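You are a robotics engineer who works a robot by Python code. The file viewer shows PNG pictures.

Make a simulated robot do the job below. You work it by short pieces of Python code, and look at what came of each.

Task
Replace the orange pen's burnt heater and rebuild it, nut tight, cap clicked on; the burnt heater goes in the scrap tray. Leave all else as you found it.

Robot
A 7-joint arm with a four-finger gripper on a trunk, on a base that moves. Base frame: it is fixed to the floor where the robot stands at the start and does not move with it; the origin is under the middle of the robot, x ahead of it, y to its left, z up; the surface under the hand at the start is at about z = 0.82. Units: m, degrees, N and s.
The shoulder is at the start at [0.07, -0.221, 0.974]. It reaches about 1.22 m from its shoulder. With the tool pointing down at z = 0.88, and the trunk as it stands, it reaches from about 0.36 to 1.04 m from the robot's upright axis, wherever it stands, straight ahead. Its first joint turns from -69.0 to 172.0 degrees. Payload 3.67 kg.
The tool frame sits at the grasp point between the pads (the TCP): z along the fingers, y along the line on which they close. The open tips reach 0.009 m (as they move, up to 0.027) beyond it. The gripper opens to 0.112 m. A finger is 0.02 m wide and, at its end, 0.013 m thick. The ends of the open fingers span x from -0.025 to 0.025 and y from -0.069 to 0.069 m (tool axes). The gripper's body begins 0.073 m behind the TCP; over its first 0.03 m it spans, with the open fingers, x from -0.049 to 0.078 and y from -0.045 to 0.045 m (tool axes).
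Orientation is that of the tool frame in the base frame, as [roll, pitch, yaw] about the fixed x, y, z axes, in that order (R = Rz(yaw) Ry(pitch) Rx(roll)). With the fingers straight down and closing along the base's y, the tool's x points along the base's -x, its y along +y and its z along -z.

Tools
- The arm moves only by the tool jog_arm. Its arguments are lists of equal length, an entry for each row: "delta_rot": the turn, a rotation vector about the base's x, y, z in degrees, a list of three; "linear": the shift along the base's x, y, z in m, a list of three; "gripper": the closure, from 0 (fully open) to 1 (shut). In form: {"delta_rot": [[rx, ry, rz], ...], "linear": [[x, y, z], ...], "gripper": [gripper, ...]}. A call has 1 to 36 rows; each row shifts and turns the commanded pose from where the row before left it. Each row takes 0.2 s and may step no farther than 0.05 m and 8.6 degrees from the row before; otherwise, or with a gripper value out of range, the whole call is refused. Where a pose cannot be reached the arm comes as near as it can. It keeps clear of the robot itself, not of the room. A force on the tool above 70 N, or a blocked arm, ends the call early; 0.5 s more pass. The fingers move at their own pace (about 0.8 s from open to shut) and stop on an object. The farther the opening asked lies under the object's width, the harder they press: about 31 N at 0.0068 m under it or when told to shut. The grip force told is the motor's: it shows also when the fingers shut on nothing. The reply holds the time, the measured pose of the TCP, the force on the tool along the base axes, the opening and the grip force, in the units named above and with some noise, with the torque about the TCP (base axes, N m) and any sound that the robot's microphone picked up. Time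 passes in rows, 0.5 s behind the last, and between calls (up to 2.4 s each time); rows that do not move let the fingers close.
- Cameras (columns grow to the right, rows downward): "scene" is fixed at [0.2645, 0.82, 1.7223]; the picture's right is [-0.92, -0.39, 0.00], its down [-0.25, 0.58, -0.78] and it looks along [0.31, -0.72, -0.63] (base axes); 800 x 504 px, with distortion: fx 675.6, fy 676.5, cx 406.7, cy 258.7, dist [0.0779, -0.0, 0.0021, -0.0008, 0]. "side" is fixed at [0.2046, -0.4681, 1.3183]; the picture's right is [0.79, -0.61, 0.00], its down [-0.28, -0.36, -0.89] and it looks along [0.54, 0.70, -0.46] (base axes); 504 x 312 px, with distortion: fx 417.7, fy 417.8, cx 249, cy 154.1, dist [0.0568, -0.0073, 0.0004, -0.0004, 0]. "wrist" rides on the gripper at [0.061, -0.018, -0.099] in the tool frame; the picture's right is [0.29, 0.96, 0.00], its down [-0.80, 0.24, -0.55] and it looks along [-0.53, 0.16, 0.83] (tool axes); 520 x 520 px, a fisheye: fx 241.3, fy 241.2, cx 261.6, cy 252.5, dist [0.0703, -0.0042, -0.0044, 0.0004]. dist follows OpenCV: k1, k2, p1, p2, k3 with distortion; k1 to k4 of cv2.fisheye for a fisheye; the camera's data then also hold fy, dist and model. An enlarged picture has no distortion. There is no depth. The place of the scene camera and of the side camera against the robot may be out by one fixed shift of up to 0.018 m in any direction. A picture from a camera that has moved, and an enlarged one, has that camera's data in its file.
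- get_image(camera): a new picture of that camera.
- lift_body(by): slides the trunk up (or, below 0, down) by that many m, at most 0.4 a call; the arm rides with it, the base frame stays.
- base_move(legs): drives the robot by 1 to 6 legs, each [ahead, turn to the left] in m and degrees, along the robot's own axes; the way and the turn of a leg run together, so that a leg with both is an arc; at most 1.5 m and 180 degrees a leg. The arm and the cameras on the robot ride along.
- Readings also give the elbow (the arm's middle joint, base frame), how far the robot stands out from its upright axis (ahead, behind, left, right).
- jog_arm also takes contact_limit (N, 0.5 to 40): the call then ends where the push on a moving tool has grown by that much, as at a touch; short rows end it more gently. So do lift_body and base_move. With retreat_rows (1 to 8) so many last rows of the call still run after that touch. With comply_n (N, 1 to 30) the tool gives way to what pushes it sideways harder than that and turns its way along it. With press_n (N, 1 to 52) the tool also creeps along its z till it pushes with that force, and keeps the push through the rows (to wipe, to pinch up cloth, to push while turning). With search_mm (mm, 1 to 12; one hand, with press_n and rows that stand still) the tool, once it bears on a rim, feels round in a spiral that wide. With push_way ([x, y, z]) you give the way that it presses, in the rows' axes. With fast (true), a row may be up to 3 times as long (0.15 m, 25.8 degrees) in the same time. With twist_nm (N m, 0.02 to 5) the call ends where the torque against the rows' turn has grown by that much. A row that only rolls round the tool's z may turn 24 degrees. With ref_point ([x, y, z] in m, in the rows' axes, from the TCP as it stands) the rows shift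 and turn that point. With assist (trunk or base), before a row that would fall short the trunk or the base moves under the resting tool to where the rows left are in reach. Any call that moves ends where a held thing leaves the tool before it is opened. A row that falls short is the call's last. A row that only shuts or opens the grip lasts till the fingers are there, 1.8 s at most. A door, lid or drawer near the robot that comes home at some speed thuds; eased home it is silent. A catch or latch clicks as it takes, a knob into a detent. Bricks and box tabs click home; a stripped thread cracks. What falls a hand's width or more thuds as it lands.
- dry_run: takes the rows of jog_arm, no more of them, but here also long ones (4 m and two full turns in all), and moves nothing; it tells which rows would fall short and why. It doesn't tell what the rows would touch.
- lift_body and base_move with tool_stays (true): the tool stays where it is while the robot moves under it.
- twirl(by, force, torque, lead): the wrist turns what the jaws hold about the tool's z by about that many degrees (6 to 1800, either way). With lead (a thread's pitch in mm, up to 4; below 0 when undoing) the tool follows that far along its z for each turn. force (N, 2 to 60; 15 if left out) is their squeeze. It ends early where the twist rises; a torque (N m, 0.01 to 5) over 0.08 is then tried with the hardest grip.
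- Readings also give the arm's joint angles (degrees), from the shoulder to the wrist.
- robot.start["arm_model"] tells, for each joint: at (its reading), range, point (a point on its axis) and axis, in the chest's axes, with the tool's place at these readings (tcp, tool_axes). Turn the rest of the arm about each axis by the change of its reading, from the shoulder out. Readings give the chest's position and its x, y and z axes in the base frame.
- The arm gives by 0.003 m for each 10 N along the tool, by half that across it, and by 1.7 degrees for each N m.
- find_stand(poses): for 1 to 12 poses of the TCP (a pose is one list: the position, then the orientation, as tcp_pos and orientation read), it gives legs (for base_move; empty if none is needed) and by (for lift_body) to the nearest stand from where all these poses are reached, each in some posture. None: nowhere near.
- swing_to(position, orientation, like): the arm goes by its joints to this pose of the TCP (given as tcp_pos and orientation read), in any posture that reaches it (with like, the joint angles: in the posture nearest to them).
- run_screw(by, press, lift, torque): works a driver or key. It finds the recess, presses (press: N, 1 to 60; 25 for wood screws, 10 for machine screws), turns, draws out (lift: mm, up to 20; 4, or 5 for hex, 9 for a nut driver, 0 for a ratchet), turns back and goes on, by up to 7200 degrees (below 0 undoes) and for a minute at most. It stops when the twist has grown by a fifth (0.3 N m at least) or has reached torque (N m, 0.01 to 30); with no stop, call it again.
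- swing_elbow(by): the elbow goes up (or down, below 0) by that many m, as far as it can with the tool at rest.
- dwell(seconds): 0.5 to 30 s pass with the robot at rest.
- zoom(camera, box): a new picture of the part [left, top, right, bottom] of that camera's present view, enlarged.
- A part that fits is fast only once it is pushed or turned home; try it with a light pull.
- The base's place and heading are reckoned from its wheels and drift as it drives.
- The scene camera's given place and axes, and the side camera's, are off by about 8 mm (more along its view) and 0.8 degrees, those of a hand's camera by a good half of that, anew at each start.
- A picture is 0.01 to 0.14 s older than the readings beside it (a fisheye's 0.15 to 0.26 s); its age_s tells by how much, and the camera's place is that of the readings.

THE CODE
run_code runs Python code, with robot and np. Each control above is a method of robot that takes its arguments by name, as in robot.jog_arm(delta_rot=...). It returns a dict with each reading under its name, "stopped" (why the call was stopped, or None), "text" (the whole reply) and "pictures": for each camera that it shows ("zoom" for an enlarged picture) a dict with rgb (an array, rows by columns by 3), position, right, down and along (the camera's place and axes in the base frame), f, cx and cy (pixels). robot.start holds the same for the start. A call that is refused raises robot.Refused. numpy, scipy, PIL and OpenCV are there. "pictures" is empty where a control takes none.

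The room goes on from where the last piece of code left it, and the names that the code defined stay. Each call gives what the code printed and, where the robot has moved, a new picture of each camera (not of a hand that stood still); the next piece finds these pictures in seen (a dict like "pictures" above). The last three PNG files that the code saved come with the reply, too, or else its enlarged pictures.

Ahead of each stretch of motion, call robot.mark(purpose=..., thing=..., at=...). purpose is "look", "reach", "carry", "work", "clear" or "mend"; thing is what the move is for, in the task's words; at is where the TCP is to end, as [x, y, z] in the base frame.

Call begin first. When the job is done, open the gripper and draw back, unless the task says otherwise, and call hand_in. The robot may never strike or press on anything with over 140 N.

Request:
begin()

```text
The code runs in /workdir/runs/start0.
time_s: 0.0
tcp_pos: [0.6252, -0.1181, 1.1385]
orientation: [180.0, 0.0, 179.9]
wrist_force: [0.4, -0.1, 0.2]
ft_torque: [-0.02, 0.02, -0.03]
gripper_width: 0.1119
finger_force: 0.1
joint angles: [169.6, 10.7, 21.9, 102.4, -14.4, -72.3, 24.7]
elbow: [0.1977, -0.3051, 1.4737]
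trunk travel left (down, up): [-0.422, 0.418]
robot x, y, heading: [-0.0008, -0.0013, -0.1]
stands out: [0.685, 0.28, 0.3, 0.384]
chest position: [-0.0011, 0.0003, 0.9746]
chest axes: [[1.0, 0.0, -0.0001], [0.0, 1.0, 0.0003], [0.0001, -0.0003, 1.0]]
at 0 s; pictures: scene, wrist, side
```

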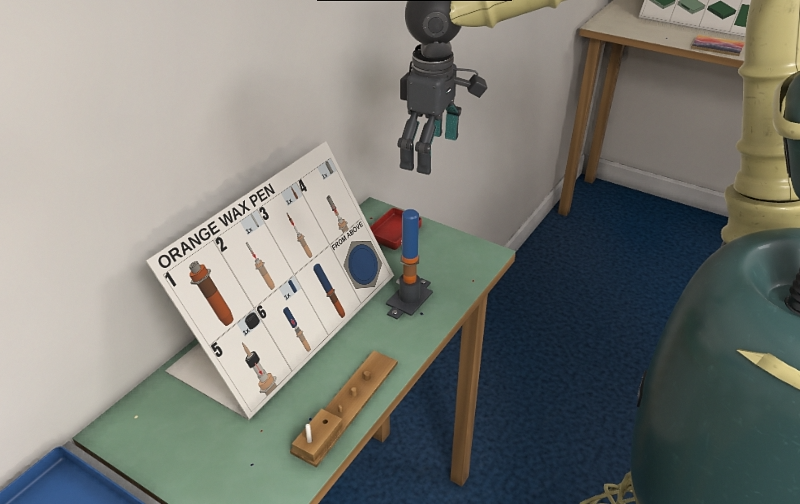

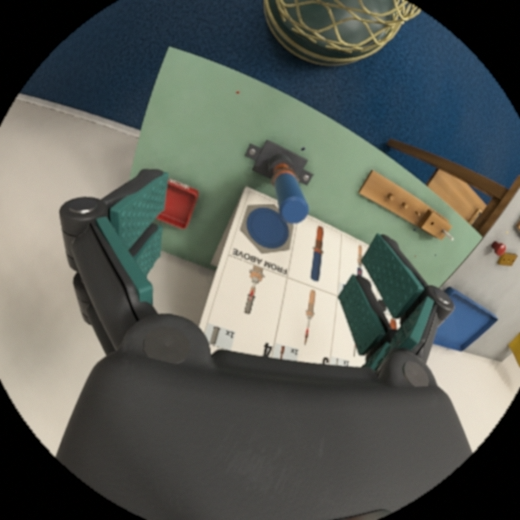

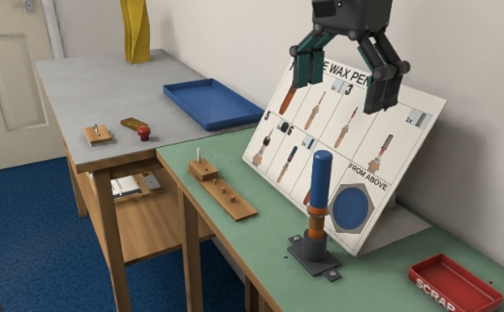

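```python
print(robot.start.keys())
print(robot.start['arm_model'])
for c,p in robot.start['pictures'].items():
    print(c,{k:v for k,v in p.items() if k!='rgb'})
from PIL import Image
def Z(cam,box,name=None):
    r=robot.zoom(camera=cam,box=box)
    p=r['pictures']['zoom']
    if name: Image.fromarray(np.asarray(p['rgb']).astype('uint8')).save(name)
    return p
a=Z('scene',[140,135,400,425],'a.png')
print({k:v for k,v in a.items() if k!='rgb'},a['rgb'].shape)
b=Z('scene',[350,195,480,325],'b.png')
c=Z('scene',[280,340,410,470],'c.png')
```

```text
dict_keys(['stopped', 'text', 'time_s', 'tcp_pos', 'orientation', 'wrist_force', 'ft_torque', 'gripper_width', 'finger_force', 'joint angles', 'elbow', 'trunk travel left (down, up)', 'robot x, y, heading', 'stands out', 'chest position', 'chest axes', 'pictures', 'arm_model'])
{'at': [169.6, 10.7, 21.92, 102.4, -14.4, -72.27, 24.7], 'range': [[-66.0, 170.0], [-23.0, 147.0], [-147.0, 147.0], [2.0, 144.0], [-164.0, 164.0], [-115.0, 115.0], [-172.0, 172.0]], 'point': [[0.0699, -0.1359, 0.0001], [0.0699, -0.2212, 0.0002], [0.0975, -0.2501, 0.1509], [0.1959, -0.3042, 0.4991], [0.3424, -0.2468, 0.4861], [0.6249, -0.1169, 0.3867], [0.6249, -0.1169, 0.3317]], 'axis': [[0.0, -1.0, 0.0003], [0.9836, -0.0001, -0.1805], [0.1773, -0.1854, 0.9665], [-0.336, 0.9117, 0.2365], [0.8654, 0.398, -0.3045], [0.4179, -0.9085, 0.0004], [0.0001, -0.0004, -1.0]], 'slides': [False, False, False, False, False, False, False], 'tcp': [0.6249, -0.117, 0.1652], 'tool_axes': [[-1.0, -0.0001, -0.0001], [-0.0001, 1.0, -0.0004], [0.0001, -0.0004, -1.0]]}
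scene {'position': array([0.2645, 0.82  , 1.7223]), 'right': array([-0.9199, -0.3923,  0.    ]), 'down': array([-0.2458,  0.5764, -0.7793]), 'along': array([ 0.3057, -0.7168, -0.6267]), 'f': 675.6, 'cx': 406.7, 'cy': 258.7, 'fy': 676.5, 'dist': array([ 0.0779, -0.    ,  0.0021, -0.0008,  0.    ]), 'model': 'radial', 'age_s': 0.029}
wrist {'position': array([ 0.5631, -0.1362,  1.2385]), 'right': array([-2.881e-01,  9.576e-01,  8.000e-04]), 'down': array([0.7981, 0.2397, 0.5528]), 'along': array([ 0.5292,  0.1599, -0.8333]), 'f': 241.3, 'cx': 261.6, 'cy': 252.5, 'fy': 241.2, 'dist': array([ 0.0703, -0.0042, -0.0044,  0.0004]), 'model': 'fisheye', 'age_s': 0.231}
side {'position': array([ 0.2046, -0.4681,  1.3183]), 'right': array([ 0.7927, -0.6096,  0.    ]), 'down': array([-0.2799, -0.3639, -0.8884]), 'along': array([ 0.5416,  0.7042, -0.4591]), 'f': 417.7, 'cx': 249.0, 'cy': 154.1, 'fy': 417.8, 'dist': array([ 0.0568, -0.0073,  0.0004, -0.0004,  0.    ]), 'model': 'radial', 'age_s': 0.055}
{'position': array([0.2645, 0.82  , 1.7223]), 'right': array([-0.9199, -0.3923,  0.    ]), 'down': array([-0.2458,  0.5764, -0.7793]), 'along': array([ 0.3057, -0.7168, -0.6267]), 'f': 1184.6, 'cx': 636.5, 'cy': 216.1, 'age_s': 0.029} (506, 800, 3)
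at 0 s; pictures: a.png, b.png, c.png
```

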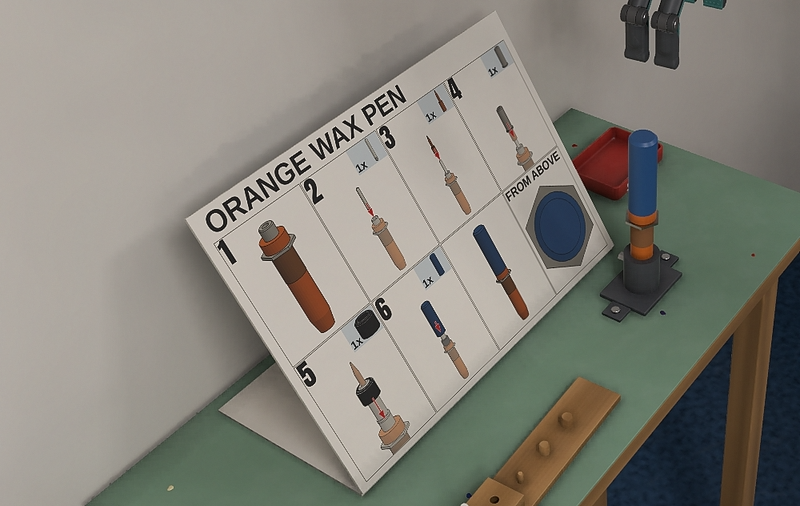

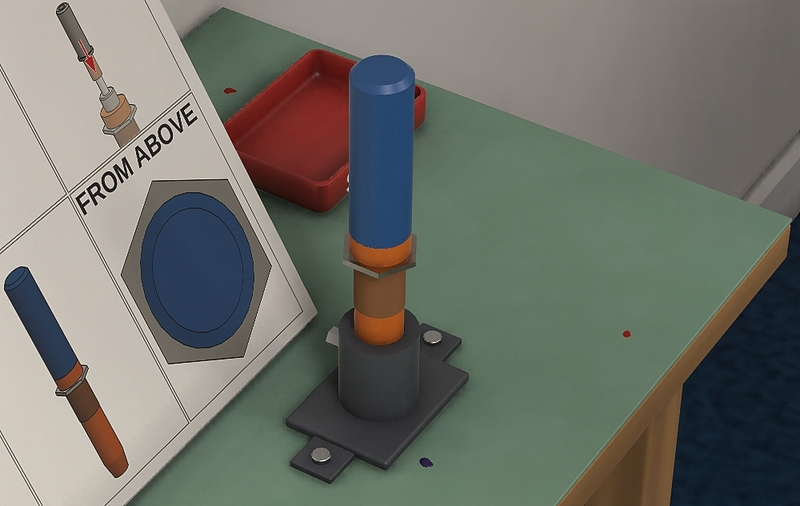

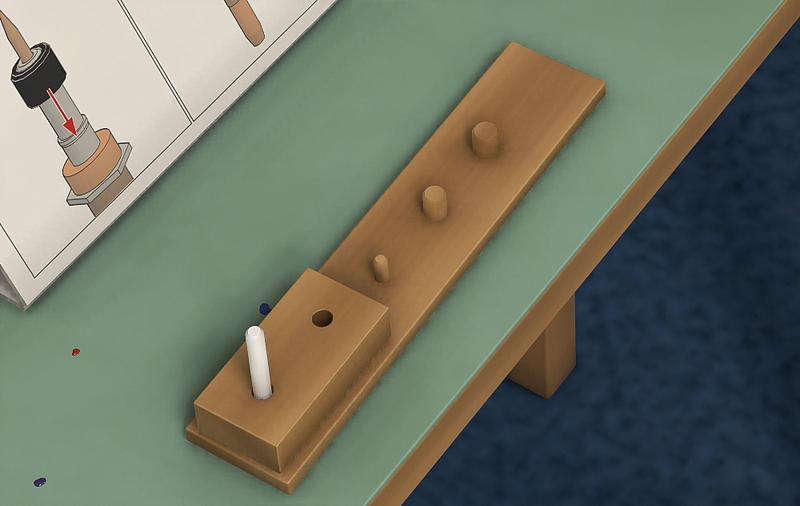

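```python
a=Z('scene',[160,225,285,335],'a.png')
b=Z('scene',[255,155,365,275],'b.png')
c=Z('scene',[205,275,335,405],'c.png')
```

```text
at 0 s; pictures: a.png, b.png, c.png
```

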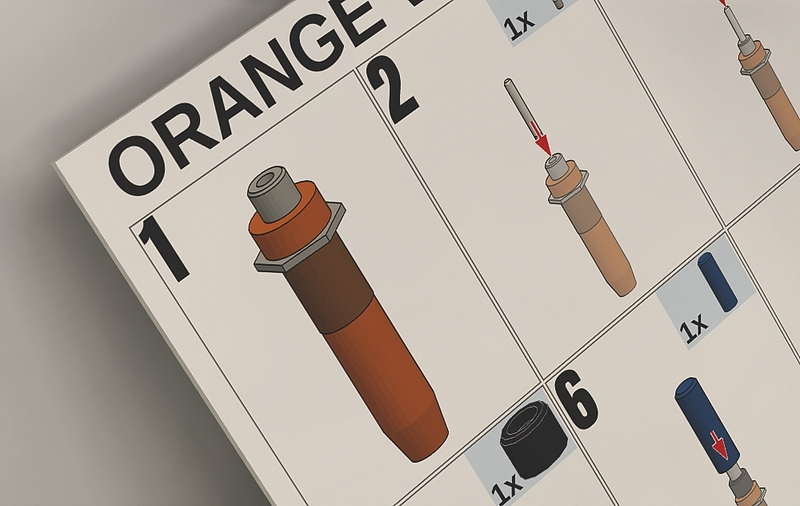

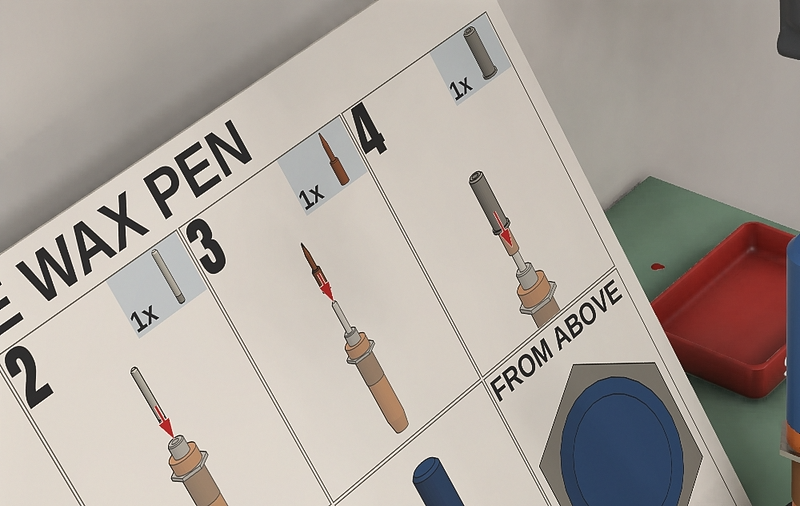

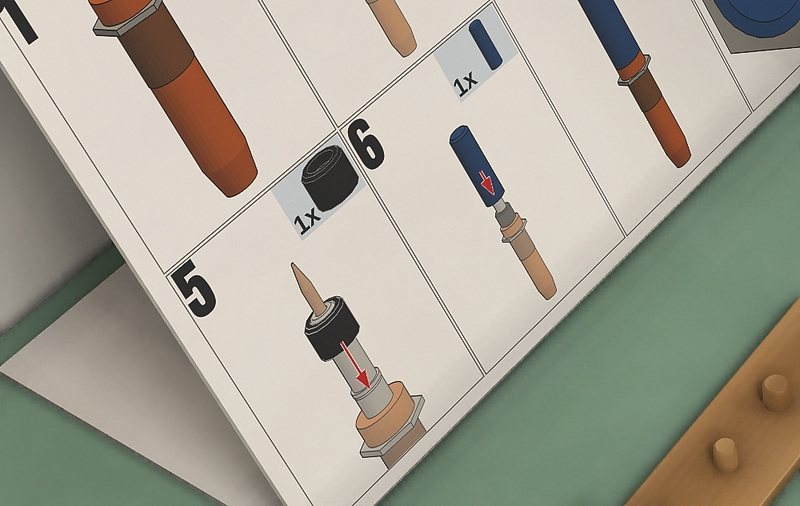

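```python
a=Z('side',[260,140,380,290],'a.png')
b=Z('side',[175,140,275,225],'b.png')
c=Z('side',[240,50,450,260],'c.png')
```

```text
at 0 s; pictures: a.png, b.png, c.png
```

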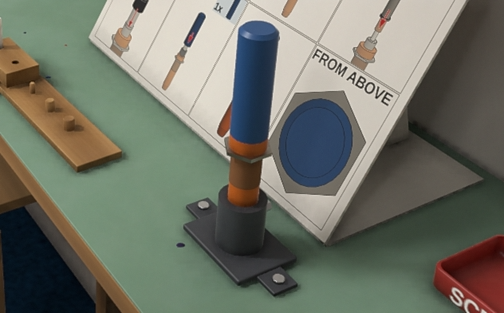

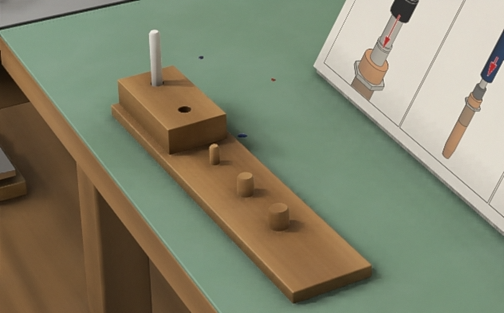

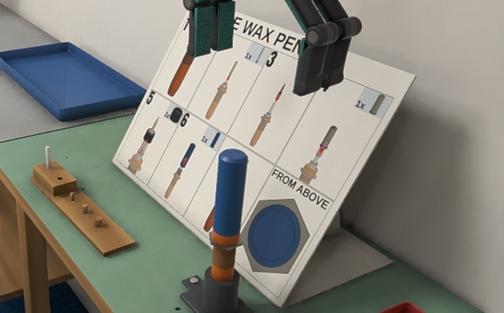

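```python
a=Z('wrist',[230,125,340,235],'a.png')
b=Z('wrist',[350,150,460,260],'b.png')
c=Z('wrist',[200,210,380,390],'c.png')
```

```text
at 0 s; pictures: a.png, b.png, c.png
```

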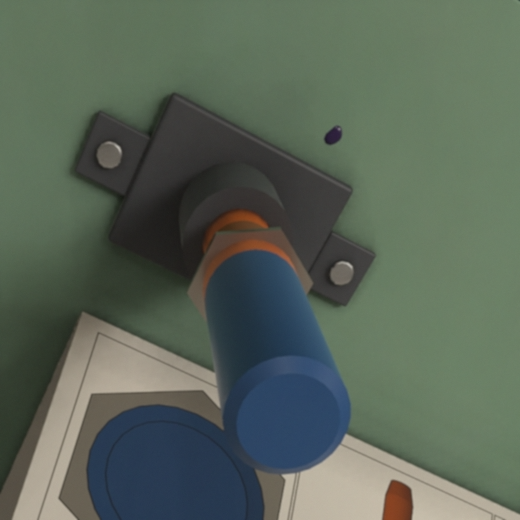

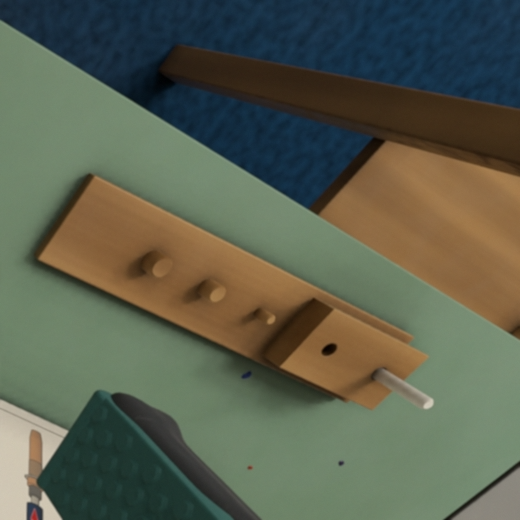

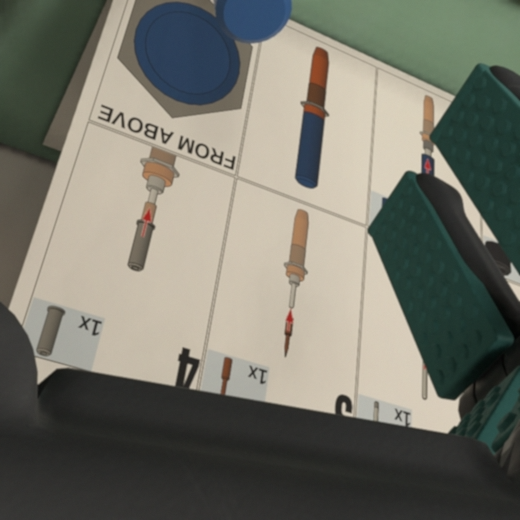

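```python
a=Z('scene',[232,205,282,295],'a.png')
b=Z('scene',[270,180,330,260],'b.png')
c=Z('scene',[310,155,360,240],'c.png')
```

```text
at 0 s; pictures: a.png, b.png, c.png
```

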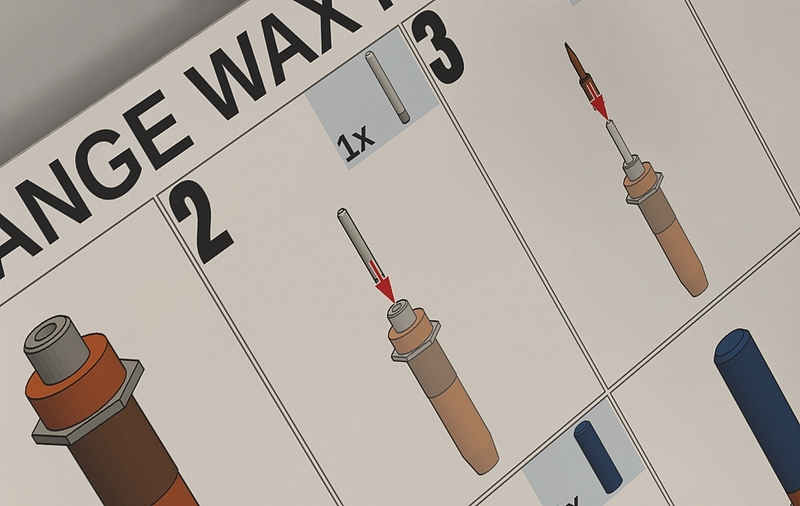

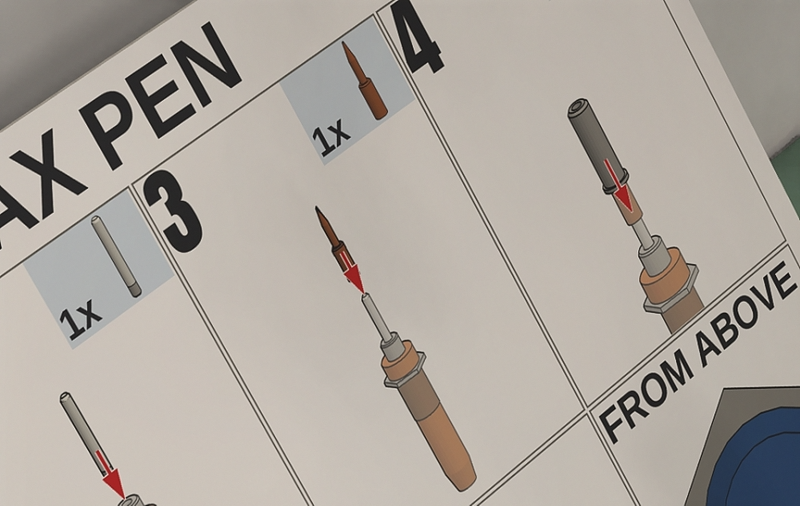

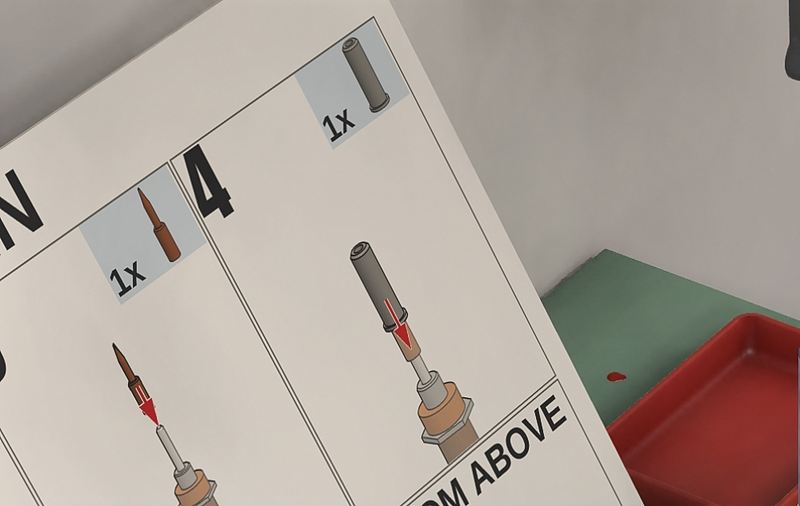

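```python
a=Z('scene',[290,410,340,460],'a.png')
b=Z('scene',[380,40,500,180],'b.png')
c=Z('side',[390,230,504,312],'c.png')
```

```text
at 0 s; pictures: a.png, b.png, c.png
```

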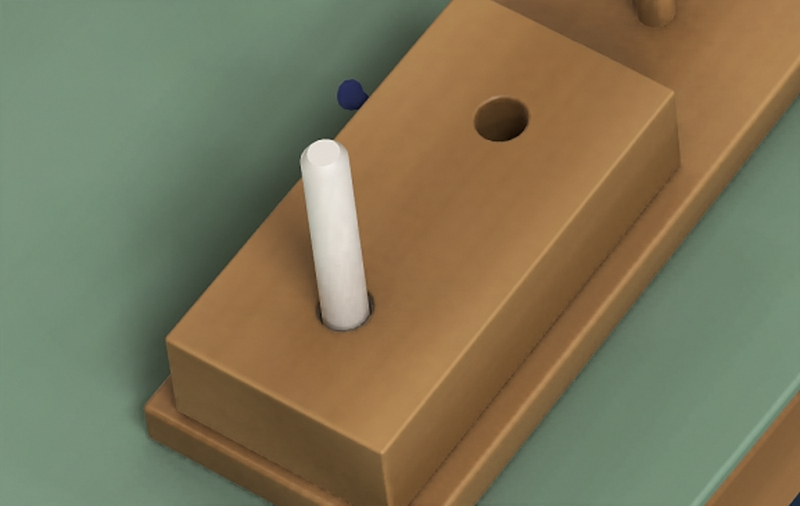

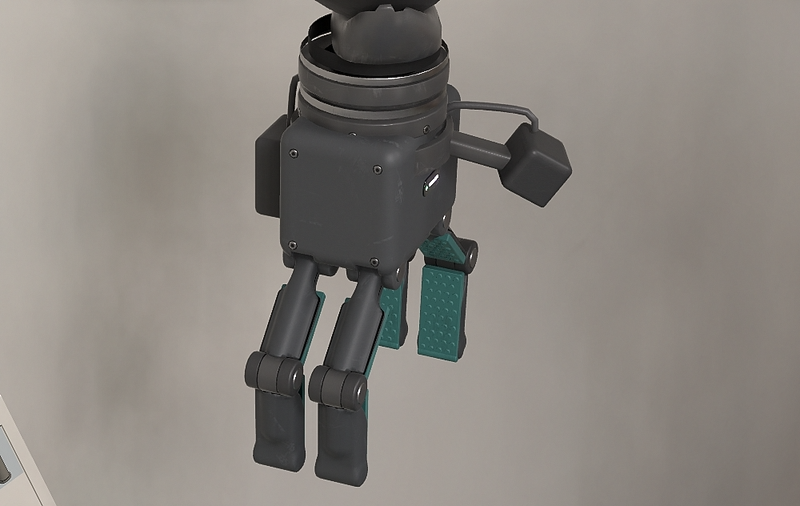

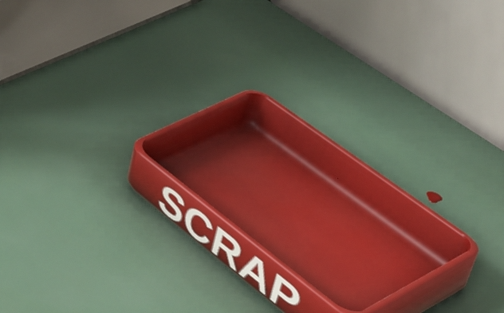

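```python
for i in range(4):
    r=robot.get_image(camera='wrist')
    p=r['pictures']['wrist']
    print({k:v for k,v in r.items() if k not in('pictures','text')}, p['position'],p['along'],p['right'])
print(r['text'])
a=Z('wrist',[50,150,200,330],'a.png');print({k:v for k,v in a.items() if k!='rgb'})
b=Z('wrist',[320,220,470,380],'b.png');print({k:v for k,v in b.items() if k!='rgb'})
c=Z('side',[280,0,420,120],'c.png');print({k:v for k,v in c.items() if k!='rgb'})
```

```text
{'stopped': None, 'taken': ''} [ 0.5631 -0.1362  1.2385] [ 0.5292  0.1599 -0.8333] [-2.881e-01  9.576e-01  8.000e-04]
{'stopped': None, 'taken': ''} [ 0.5631 -0.1362  1.2385] [ 0.5292  0.1599 -0.8333] [-2.881e-01  9.576e-01  8.000e-04]
{'stopped': None, 'taken': ''} [ 0.5631 -0.1362  1.2385] [ 0.5292  0.1599 -0.8333] [-2.881e-01  9.576e-01  8.000e-04]
{'stopped': None, 'taken': ''} [ 0.5631 -0.1362  1.2385] [ 0.5292  0.1599 -0.8333] [-2.881e-01  9.576e-01  8.000e-04]
taken
{'position': array([ 0.5631, -0.1362,  1.2385]), 'right': array([-2.881e-01,  9.576e-01,  8.000e-04]), 'down': array([0.7981, 0.2397, 0.5528]), 'along': array([ 0.5292,  0.1599, -0.8333]), 'f': 519.3, 'cx': 636.8, 'cy': 299.7, 'age_s': 0.231}
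{'position': array([ 0.5631, -0.1362,  1.2385]), 'right': array([-2.881e-01,  9.576e-01,  8.000e-04]), 'down': array([0.7981, 0.2397, 0.5528]), 'along': array([ 0.5292,  0.1599, -0.8333]), 'f': 539.1, 'cx': -133.3, 'cy': 105.9, 'age_s': 0.231}
{'position': array([ 0.2046, -0.4681,  1.3183]), 'right': array([ 0.7927, -0.6096,  0.    ]), 'down': array([-0.2799, -0.3639, -0.8884]), 'along': array([ 0.5416,  0.7042, -0.4591]), 'f': 1095.9, 'cx': -10.9, 'cy': 401.2, 'age_s': 0.055}
at 0 s; pictures: a.png, b.png, c.png
```

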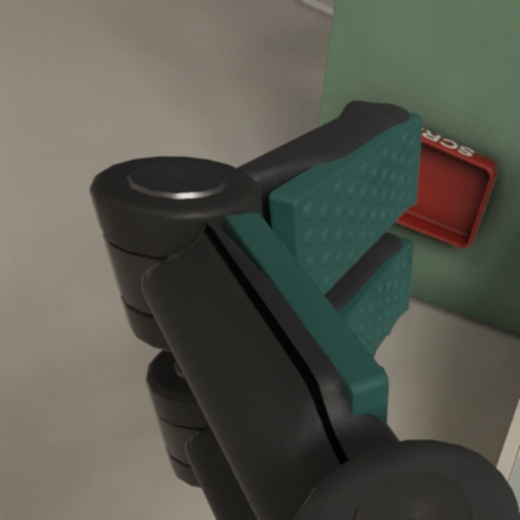

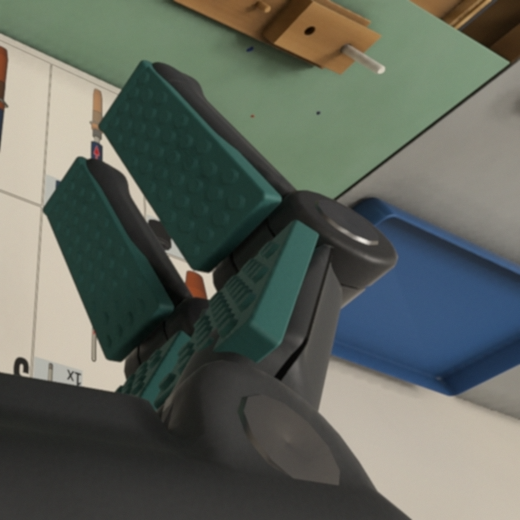

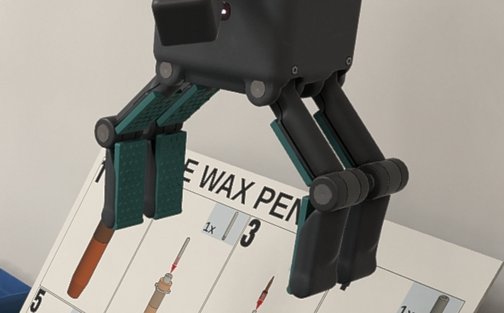

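```python
import cv2
from scipy.spatial.transform import Rotation as Rot
from scipy.optimize import least_squares
np.set_printoptions(precision=4,suppress=True,linewidth=150)
P={}
last=robot.start
def Rof(r): return Rot.from_euler('xyz',r['orientation'],degrees=True).as_matrix()
def Z(key,cam,box,name=None):
    p=dict(robot.zoom(camera=cam,box=[int(round(b)) for b in box])['pictures']['zoom'])
    p['cam']=cam;p['tcp']=np.array(last['tcp_pos']);p['R']=Rof(last);p['w']=last['gripper_width']
    P[key]=p
    if name: Image.fromarray(np.asarray(p['rgb']).astype('uint8')).save(name)
    return p
corr={'scene':np.zeros(6),'side':np.zeros(6),'wrist':np.zeros(6)}
def campose(p,cr=None):
    cr=cr or corr
    Rc=np.stack([p['right'],p['down'],p['along']],1)
    u,s,vt=np.linalg.svd(Rc);Rc=u@vt
    c=cr[p['cam']]
    return np.array(p['position'])+Rc@c[:3], Rc@Rot.from_rotvec(c[3:]).as_matrix()
def proj(p,X,cr=None):
    o,Rc=campose(p,cr); q=(np.asarray(X)-o)@Rc
    return np.stack([p['f']*q[...,0]/q[...,2]+p['cx'],p['f']*q[...,1]/q[...,2]+p['cy']],-1)
def ray(p,uv,cr=None):
    o,Rc=campose(p,cr); d=Rc@np.array([(uv[0]-p['cx'])/p['f'],(uv[1]-p['cy'])/p['f'],1]); return o,d/np.linalg.norm(d)
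def tri(obs):
    A=np.zeros((3,3));b=np.zeros(3);rs=[]
    for k,uv in obs:
        o,d=ray(P[k],uv);M=np.eye(3)-np.outer(d,d);A+=M;b+=M@o;rs.append((o,M))
    X=np.linalg.solve(A,b)
    return X,[round(1000*np.linalg.norm(M@(X-o)),2) for o,M in rs]
def onz(k,uv,z):
    o,d=ray(P[k],uv);return o+d*(z-o[2])/d[2]
Z('S1','scene',[350,195,480,325]);Z('S2','scene',[280,340,410,470])
Z('W1','wrist',[230,125,340,235]);Z('W2','wrist',[350,150,460,260])
Z('D1','side',[260,140,380,290]);Z('D2','side',[175,140,275,225])
Z('SG','scene',[380,40,500,180]);Z('DG','side',[280,0,420,120]);Z('WL','wrist',[50,150,200,330]);Z('WR','wrist',[320,220,470,380])
O={'sA':[('S1',(321,455)),('W1',(342,273)),('D1',(204,205))],
'sB':[('S1',(432,337)),('W1',(109,154)),('D1',(279,278))],
'dp':[('S1',(426,462)),('W1',(333,135)),('D1',(181,245))],
'cap':[('S1',(382,71)),('W1',(289,418)),('D1',(259,29))],
'p3':[('S2',(485,130)),('W2',(162,268)),('D2',(279,208))],
'p2':[('S2',(434,193)),('W2',(217,294)),('D2',(245,177))],
'p1':[('S2',(380,258)),('W2',(270,319)),('D2',(214,146))],
'hole':[('S2',(322,318)),('W2',(329,349)),('D2',(185,110))],
'ht':[('S2',(254,330)),('W2',(428,404)),('D2',(155,32))],
'b1':[('S2',(606,84)),('W2',(92,174)),('D2',(295,294))],
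'b2':[('S2',(513,42)),('W2',(38,259)),('D2',(372,267))],
'k1':[('S2',(389,307)),('W2',(333,308)),('D2',(168,130))],
'k2':[('S2',(309,268)),('W2',(281,367)),('D2',(227,114))],
'k3':[('S2',(277,446)),('W2',(428,356)),('D2',(119,80))],
'k4':[('S2',(195,402)),('W2',(374,409)),('D2',(174,66))],
'dr':[('S2',(76,352)),('W2',(250,468)),('D2',(273,79))],
'dq':[('S2',(40,482)),('W2',(341,463)),('D2',(201,57))],
}
for k,o in O.items(): print(k,*tri(o))
```

```text
sA [ 0.6513 -0.0336  0.8326] [np.float64(5.23), np.float64(4.74), np.float64(6.14)]
sB [ 0.635  -0.1355  0.8327] [np.float64(5.52), np.float64(5.76), np.float64(5.87)]
dp [ 0.6052 -0.0553  0.8264] [np.float64(4.84), np.float64(4.79), np.float64(5.89)]
cap [ 0.6419 -0.0848  1.0305] [np.float64(5.32), np.float64(4.75), np.float64(5.85)]
p3 [0.6274 0.1334 0.8453] [np.float64(5.47), np.float64(2.42), np.float64(6.01)]
p2 [0.6318 0.1728 0.8445] [np.float64(5.9), np.float64(1.89), np.float64(6.11)]
p1 [0.6364 0.2123 0.8444] [np.float64(6.21), np.float64(1.33), np.float64(5.71)]
hole [0.6413 0.2522 0.8499] [np.float64(6.33), np.float64(1.5), np.float64(5.72)]
ht [0.646  0.2914 0.8867] [np.float64(6.6), np.float64(1.47), np.float64(5.46)]
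b1 [0.5962 0.0767 0.832 ] [np.float64(4.42), np.float64(2.62), np.float64(5.14)]
b2 [0.6444 0.0716 0.833 ] [np.float64(5.18), np.float64(3.57), np.float64(6.25)]
k1 [0.6195 0.2366 0.85  ] [np.float64(5.87), np.float64(0.94), np.float64(5.6)]
k2 [0.6586 0.2324 0.8504] [np.float64(5.85), np.float64(2.05), np.float64(5.58)]
k3 [0.6287 0.3115 0.8492] [np.float64(6.13), np.float64(1.25), np.float64(5.3)]
k4 [0.6671 0.3071 0.8497] [np.float64(6.79), np.float64(2.15), np.float64(5.53)]
dr [0.7354 0.2908 0.8247] [np.float64(7.42), np.float64(1.9), np.float64(6.01)]
dq [0.7148 0.3484 0.8239] [np.float64(7.66), np.float64(1.91), np.float64(5.96)]
at 0 s; pictures: 034_zoom.png, 035_zoom.png, 036_zoom.png
```

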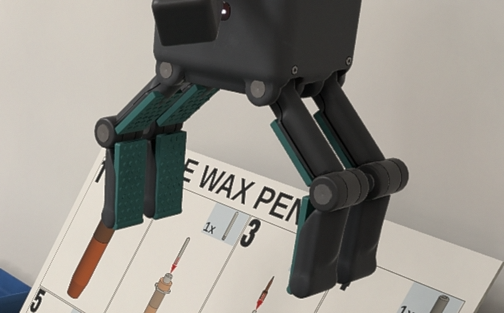

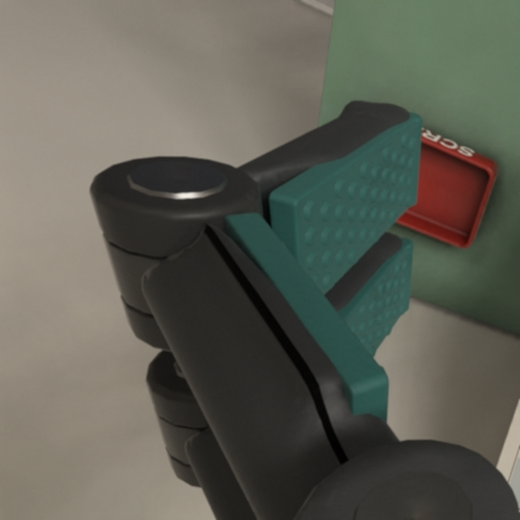

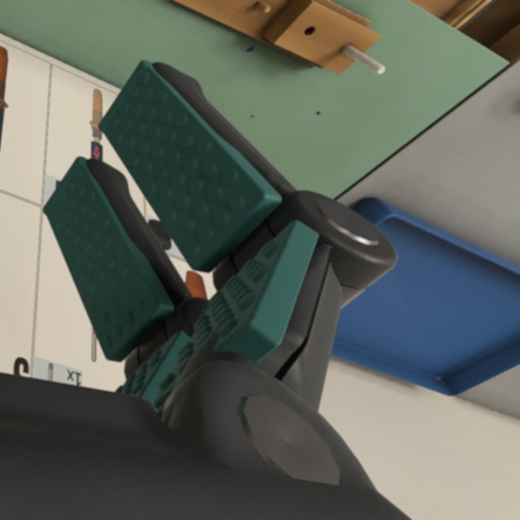

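```python
from PIL import ImageDraw
def save(key,name,scale=1,marks=None,grid=None,crop=None):
    im=Image.fromarray(np.asarray(P[key]['rgb']).astype('uint8'))
    x0=y0=0
    if crop: im=im.crop(crop);x0,y0=crop[:2]
    if scale!=1: im=im.resize((int(im.width*scale),int(im.height*scale)),Image.BICUBIC)
    d=ImageDraw.Draw(im)
    if marks is not None:
        for m in marks:
            x,y=(m[0]-x0+.5)*scale-.5,(m[1]-y0+.5)*scale-.5
            d.line([x-4,y,x+4,y],fill=(255,0,255));d.line([x,y-4,x,y+4],fill=(255,0,255))
    im.save(name)
Z('WL2','wrist',[110,165,200,260]);Z('WR2','wrist',[325,225,405,305]);Z('SG2','scene',[390,95,480,180])
save('WL2','a.png',2);save('WR2','b.png',2);save('SG2','c.png',2,crop=(150,0,650,506))
```

```text
at 0 s; pictures: a.png, b.png, c.png
```

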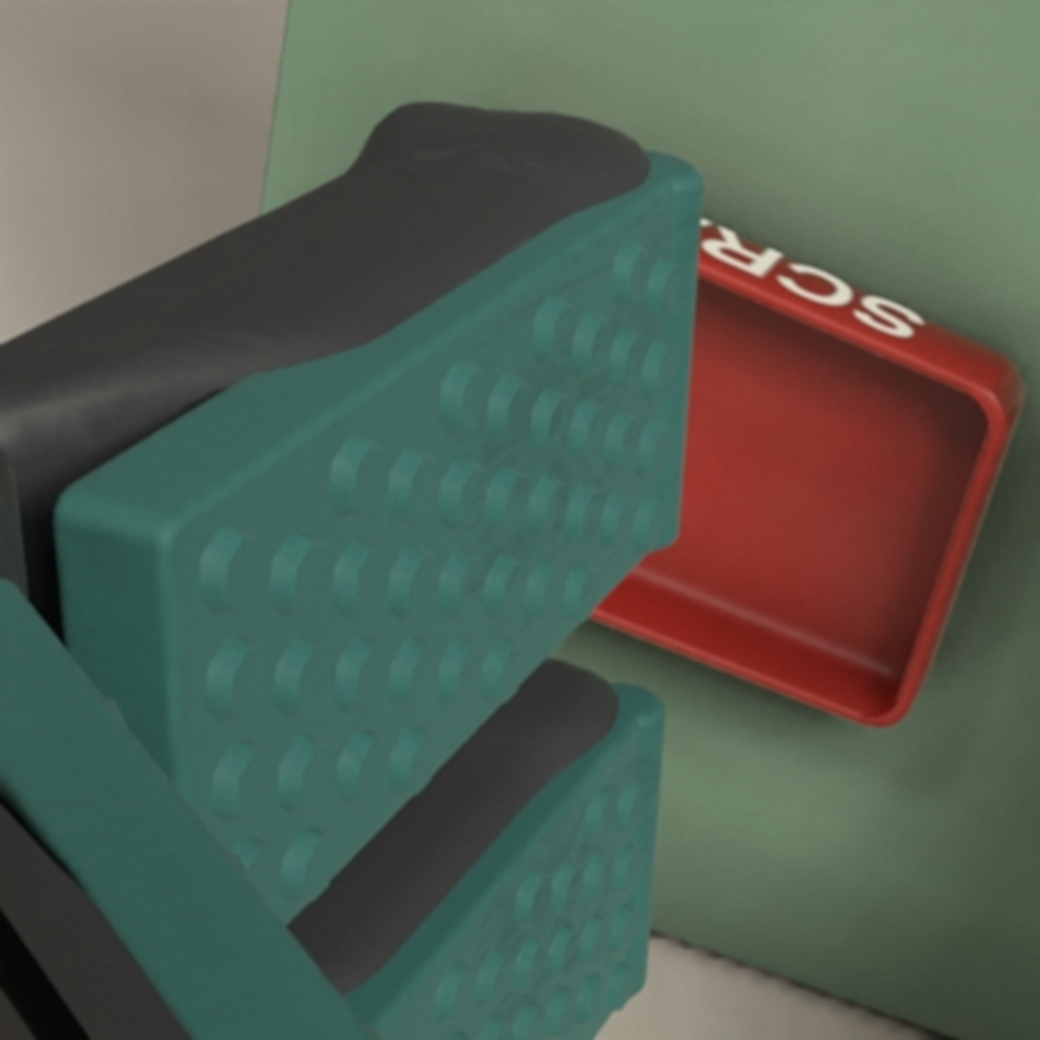

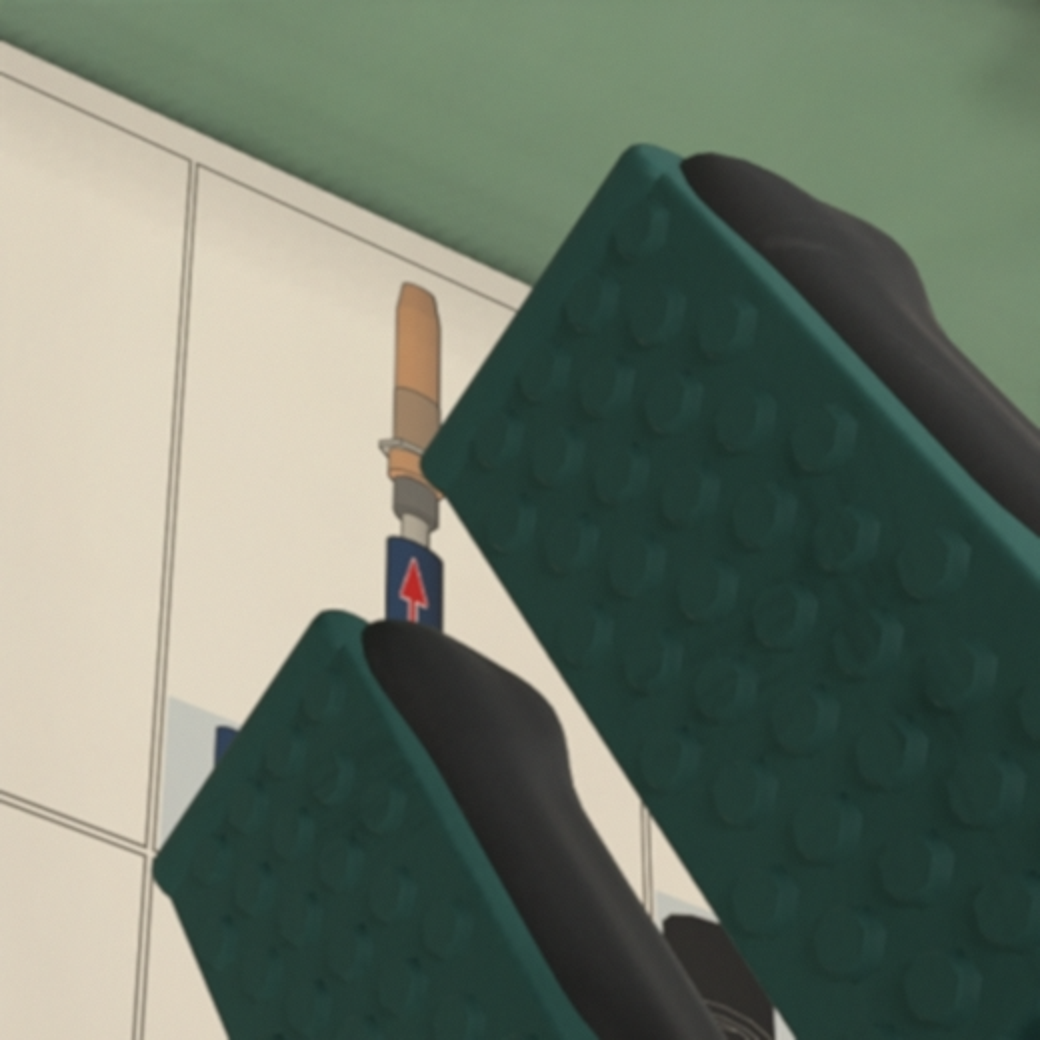

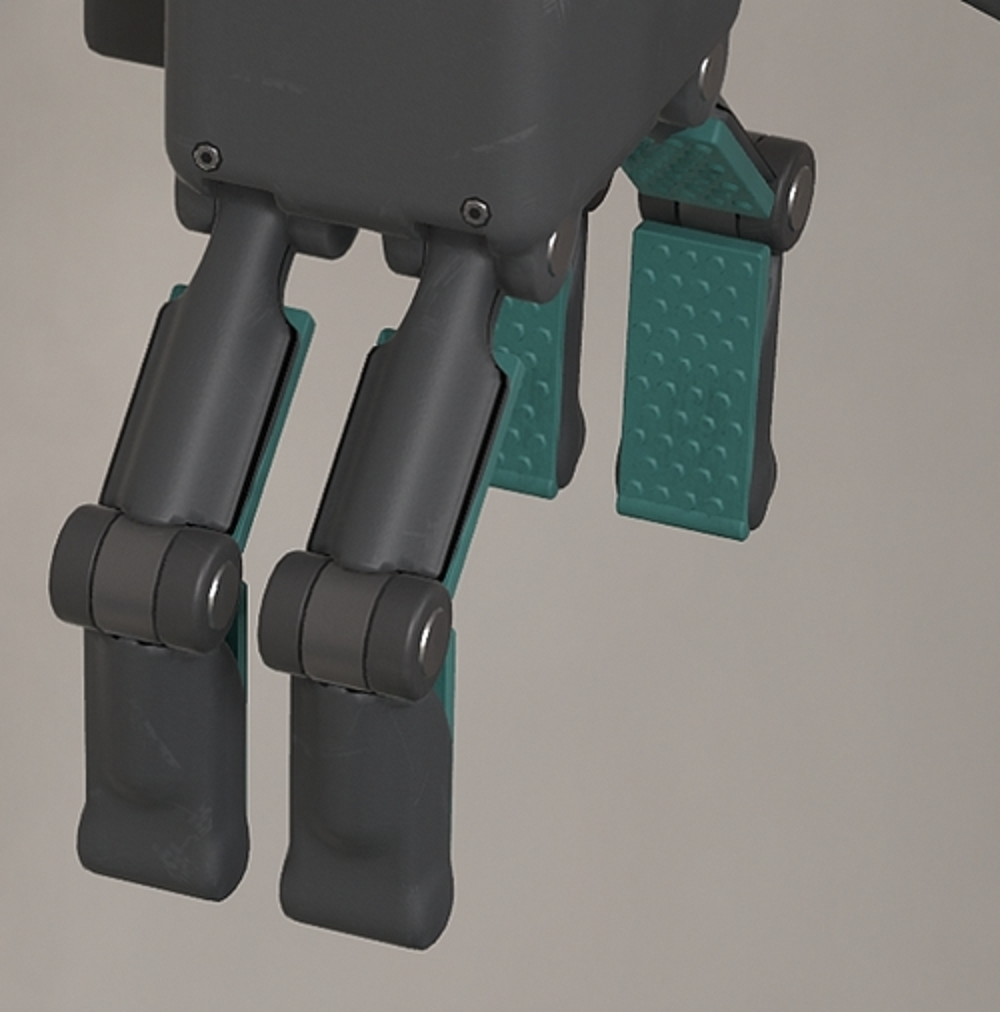

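```python
Z('DG2','side',[280,35,345,95]);Z('DG3','side',[350,55,415,115])
save('DG2','a.png',2);save('DG3','b.png',2)
```

```text
at 0 s; pictures: a.png, b.png
```

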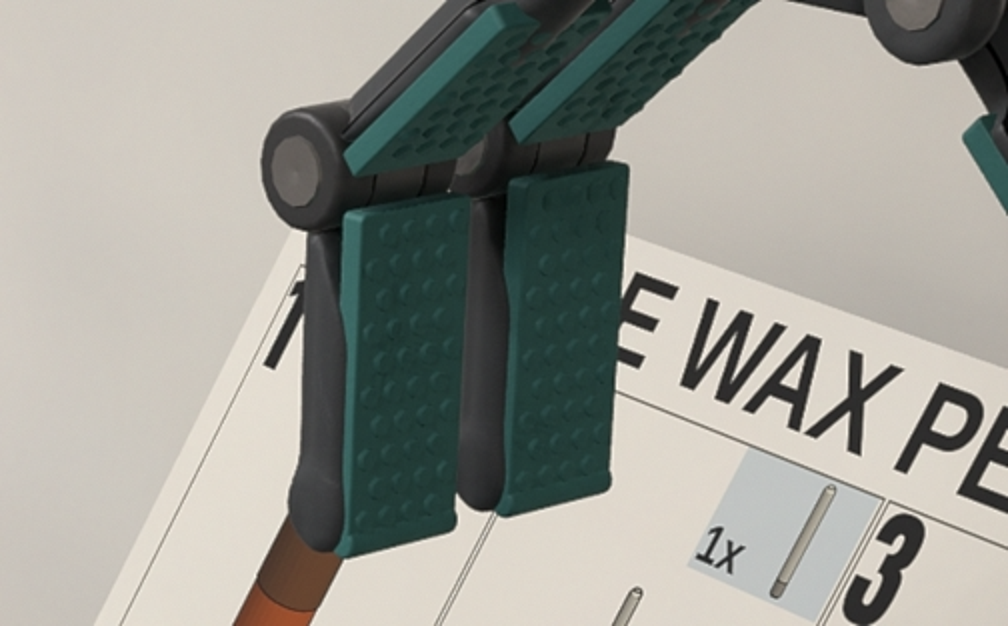

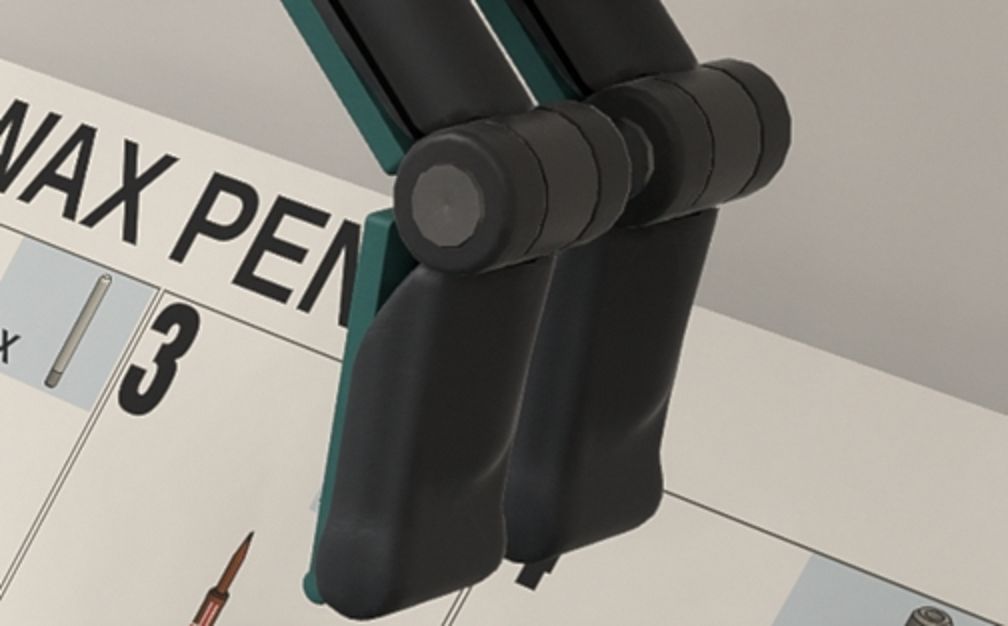

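```python
def h(u,v,s=2,x0=0,y0=0): return ((u+.5)/s-.5+x0,(v+.5)/s-.5+y0)
# gripper landmarks at full opening: (kind, sx, sy)
G=[('WL2','o',1,-1,h(700,168)),('WL2','i',1,-1,h(678,545)),('WL2','i',-1,-1,h(662,698)),('WL2','o',-1,-1,h(645,988)),
('WR2','o',1,1,h(633,145)),('WR2','i',1,1,h(420,465)),('WR2','i',-1,1,h(323,611)),('WR2','o',-1,1,h(153,872)),
('SG2','o',1,-1,h(745,540,2,150)),('SG2','i',1,-1,h(617,513,2,150)),('SG2','i',-1,-1,h(554,498,2,150)),
('SG2','j',1,-1,h(800,197,2,150)),('SG2','j',1,1,h(434,643,2,150)),('SG2','u',1,1,h(558,255,2,150)),('SG2','u',1,-1,h(708,72,2,150)),
('DG2','o',1,1,h(347,558)),('DG2','i',1,1,h(457,528)),('DG2','i',-1,1,h(507,517)),('DG2','o',-1,1,h(611,488)),('DG2','j',1,1,h(294,172)),
('DG3','j',1,-1,h(447,206)),('DG','u',1,1,(166,71)),('DG','u',1,-1,(258,90)),('WL','j',1,-1,(176,180)),('WR','j',1,1,(348,222))]
g0=np.array([.0245,.0055,.056,.009, .026,.064,-.04, .026,.03,-.075])
gs=np.array([.0005,.0007,.0007,.0005,.01,.01,.02,.01,.02,.02])
def gpt(g,kind,sx,sy):
    if kind=='o': return np.array([sx*g[0],sy*g[2],g[3]])
    if kind=='i': return np.array([sx*g[1],sy*g[2],g[3]])
    if kind=='j': return np.array([sx*g[4],sy*g[5],g[6]])
    if kind=='u': return np.array([sx*g[7],sy*g[8],g[9]])
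samez=[['sA','sB'],['dp','dr','dq'],['b1','b2'],['k1','k2','k3','k4','hole']]
L={}
def lat(p,X,uv,cr):
    o,_=campose(p,cr);return (proj(p,X,cr)-np.array(uv))/p['f']*((X-o)@p['along'])
def bundle(verbose=True):
    global g
    names=list(O)
    x0=np.concatenate([corr['scene'],corr['side'],corr['wrist'],g0]+[L.get(n,tri(O[n])[0]) for n in names])
    def un(x): return {'scene':x[:6],'side':x[6:12],'wrist':x[12:18]},x[18:28],{n:x[28+3*i:31+3*i] for i,n in enumerate(names)}
    def res(x):
        cr,g,X=un(x);r=[x[:3]/.012,x[3:6]/.012,x[6:9]/.012,x[9:12]/.012,x[12:15]/.004,x[15:18]/.007,(g-g0)/gs]
        for n in names:
            for k,uv in O[n]: r.append(lat(P[k],X[n],uv,cr)/.0004)
        for k,kind,sx,sy,uv in G:
            p=P[k];r.append(lat(p,p['tcp']+p['R']@gpt(g,kind,sx,sy),uv,cr)/.0004)
        for s in samez:
            z=np.array([X[n][2] for n in s]);r.append((z-z.mean())/.0002)
        return np.concatenate(r)
    s=least_squares(res,x0,loss='soft_l1',x_scale=1e-3)
    cr,g,X=un(s.x);corr.update(cr);L.update(X)
    cov=np.linalg.inv(s.jac.T@s.jac);sd=np.sqrt(np.diag(cov))
    if verbose:
        print(s.cost,cr,g)
        for i,n in enumerate(names): print(n,X[n],'sd',np.round(1e3*sd[28+3*i:31+3*i],2),[round(float(1e3*np.linalg.norm(lat(P[k],X[n],uv,cr))),2) for k,uv in O[n]])
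        print([round(float(1e3*np.linalg.norm(lat(P[k],P[k]['tcp']+P[k]['R']@gpt(g,kind,sx,sy),uv,cr))),2) for k,kind,sx,sy,uv in G])
bundle()
```

```text
23.565934796386937 {'scene': array([ 0.0012,  0.003 ,  0.0102, -0.0081, -0.0017, -0.013 ]), 'side': array([-0.0024,  0.0013,  0.007 ,  0.0025,  0.0021,  0.0016]), 'wrist': array([-0.0035, -0.002 , -0.0016,  0.0009,  0.0022,  0.0028])} [ 0.0249  0.0049  0.056   0.009   0.0258  0.0689 -0.0397  0.0252  0.0281 -0.077 ]
sA [ 0.6513 -0.0298  0.825 ] sd [1.32 1.07 2.99] [0.13, 0.22, 0.25]
sB [ 0.6351 -0.1324  0.825 ] sd [1.25 0.67 3.  ] [0.16, 0.29, 0.2]
dp [ 0.6048 -0.0517  0.8193] sd [1.25 0.91 3.04] [0.03, 0.07, 0.07]
cap [ 0.6435 -0.0813  1.0222] sd [0.69 0.58 1.26] [0.37, 0.52, 0.17]
p3 [0.6266 0.138  0.8393] sd [1.34 2.45 2.85] [0.18, 0.17, 0.33]
p2 [0.6309 0.1775 0.8388] sd [1.39 2.81 2.86] [0.3, 0.12, 0.52]
p1 [0.6353 0.2169 0.8391] sd [1.46 3.16 2.87] [0.34, 0.47, 0.46]
hole [0.64   0.2568 0.8451] sd [1.47 3.51 2.81] [0.18, 0.11, 0.13]
ht [0.6447 0.2961 0.8823] sd [1.43 3.86 2.49] [0.26, 0.25, 0.09]
b1 [0.5953 0.0809 0.8259] sd [1.33 1.97 2.97] [0.5, 0.51, 0.53]
b2 [0.6439 0.076  0.826 ] sd [1.4  1.93 2.96] [0.32, 0.79, 0.25]
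k1 [0.6182 0.2412 0.8451] sd [1.42 3.38 2.81] [0.09, 0.45, 0.52]
k2 [0.6574 0.2372 0.8451] sd [1.55 3.35 2.81] [0.36, 0.61, 0.7]
k3 [0.6271 0.3159 0.8451] sd [1.52 4.05 2.81] [0.26, 0.1, 0.37]
k4 [0.6656 0.3117 0.8451] sd [1.64 4.01 2.81] [0.05, 0.8, 0.82]
dr [0.7343 0.2955 0.8193] sd [2.01 3.87 3.06] [0.33, 0.46, 0.24]
dq [0.7133 0.3528 0.8193] sd [1.94 4.38 3.06] [0.16, 0.27, 0.25]
[0.1, 0.3, 0.13, 0.2, 0.26, 0.15, 0.08, 0.1, 0.1, 0.29, 0.12, 0.13, 0.14, 0.56, 0.37, 0.19, 0.18, 0.25, 0.11, 0.13, 0.08, 0.13, 0.1, 0.11, 0.21]
at 0 s; pictures: none, as the robot has not moved
```

```python
def onaxis(k,uv,xy):
    o,d=ray(P[k],uv);t=((np.array(xy)-o[:2])@d[:2])/(d[:2]@d[:2]);X=o+t*d
    n=np.array([d[1],-d[0]]);n/=np.linalg.norm(n)
    return round(float(X[2]),4),round(float((X[:2]-xy)@n),4)
def circ(c,r,n=24):
    t=np.linspace(0,2*np.pi,n,endpoint=False);return np.array(c)+r*np.stack([np.cos(t),np.sin(t),0*t],1)
pen=np.array([.6433,-.0812])
for n,uv in dict(capL=(349,80),capR=(415,82),botL=(350,230),botR=(412,232),colL=(351,250),colR=(411,250),hexL=(343,262),hexR=(416,264),holdL=(338,324),holdR=(420,324)).items(): print(n,onaxis('S1',uv,pen))
for n,uvs in dict(p3=[(472,130),(498,130),(473,149)],p2=[(422,193),(446,193),(424,212)],p1=[(373,261),(387,261),(375,277)],hole=[(311,318),(333,318)],ht=[(245,335),(264,335),(254,393),(272,393)]).items(): print(n,[onaxis('S2',uv,L[n][:2]) for uv in uvs])
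Z('SA','scene',[140,135,400,425]);Z('DA','side',[240,50,450,260]);Z('DT','side',[390,230,504,312])
print('sheet bottom',onz('SA',(614,246),.82),onz('SA',(365,493),.82))
print('sheet top',tri([('SA',(497,12)),('DA',(415,74))]))
print('tray',tri([('DT',(250,91)),('S1',(219,133))]),tri([('DT',(135,143)),('S1',(322,186)),('WL',(494,170))]))
for uv in [(250,91),(135,143),(478,243),(360,320)]: print(onz('DT',uv,.838))
save('S1','a.png',1,np.concatenate([proj(P['S1'],circ([*pen,z],r,12)) for z,r in[(1.02,.015),(.93,.015)]]))
```

```text
capL (1.0175, -0.0153)
capR (1.0169, 0.0146)
botL (0.9302, -0.0144)
botR (0.9296, 0.015)
colL (0.9179, -0.0139)
colR (0.9185, 0.0147)
hexL (0.9105, -0.0177)
hexR (0.91, 0.0173)
holdL (0.8713, -0.02)
holdR (0.8721, 0.02)
p3 [(0.84, -0.0056), (0.8391, 0.0055), (0.8277, -0.0056)]
p2 [(0.8398, -0.0051), (0.8386, 0.0049), (0.8275, -0.0048)]
p1 [(0.8379, -0.0032), (0.837, 0.0024), (0.8275, -0.003)]
hole [(0.8462, -0.0045), (0.8443, 0.0042)]
ht [(0.8805, -0.0038), (0.8785, 0.0032), (0.844, -0.0034), (0.842, 0.0034)]
sheet bottom [ 0.6985 -0.1298  0.82  ] [0.7633 0.2832 0.82  ]
sheet top (array([ 0.844 , -0.1497,  1.0832]), [np.float64(1.31), np.float64(1.31)])
tray (array([ 0.7985, -0.2201,  0.8438]), [np.float64(1.34), np.float64(1.34)]) (array([ 0.7301, -0.2064,  0.84  ]), [np.float64(1.07), np.float64(0.62), np.float64(1.43)])
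[ 0.8037 -0.2173  0.838 ]
[ 0.7338 -0.2054  0.838 ]
[ 0.791  -0.3217  0.838 ]
[ 0.7165 -0.3127  0.838 ]
at 0 s; pictures: a.png
```

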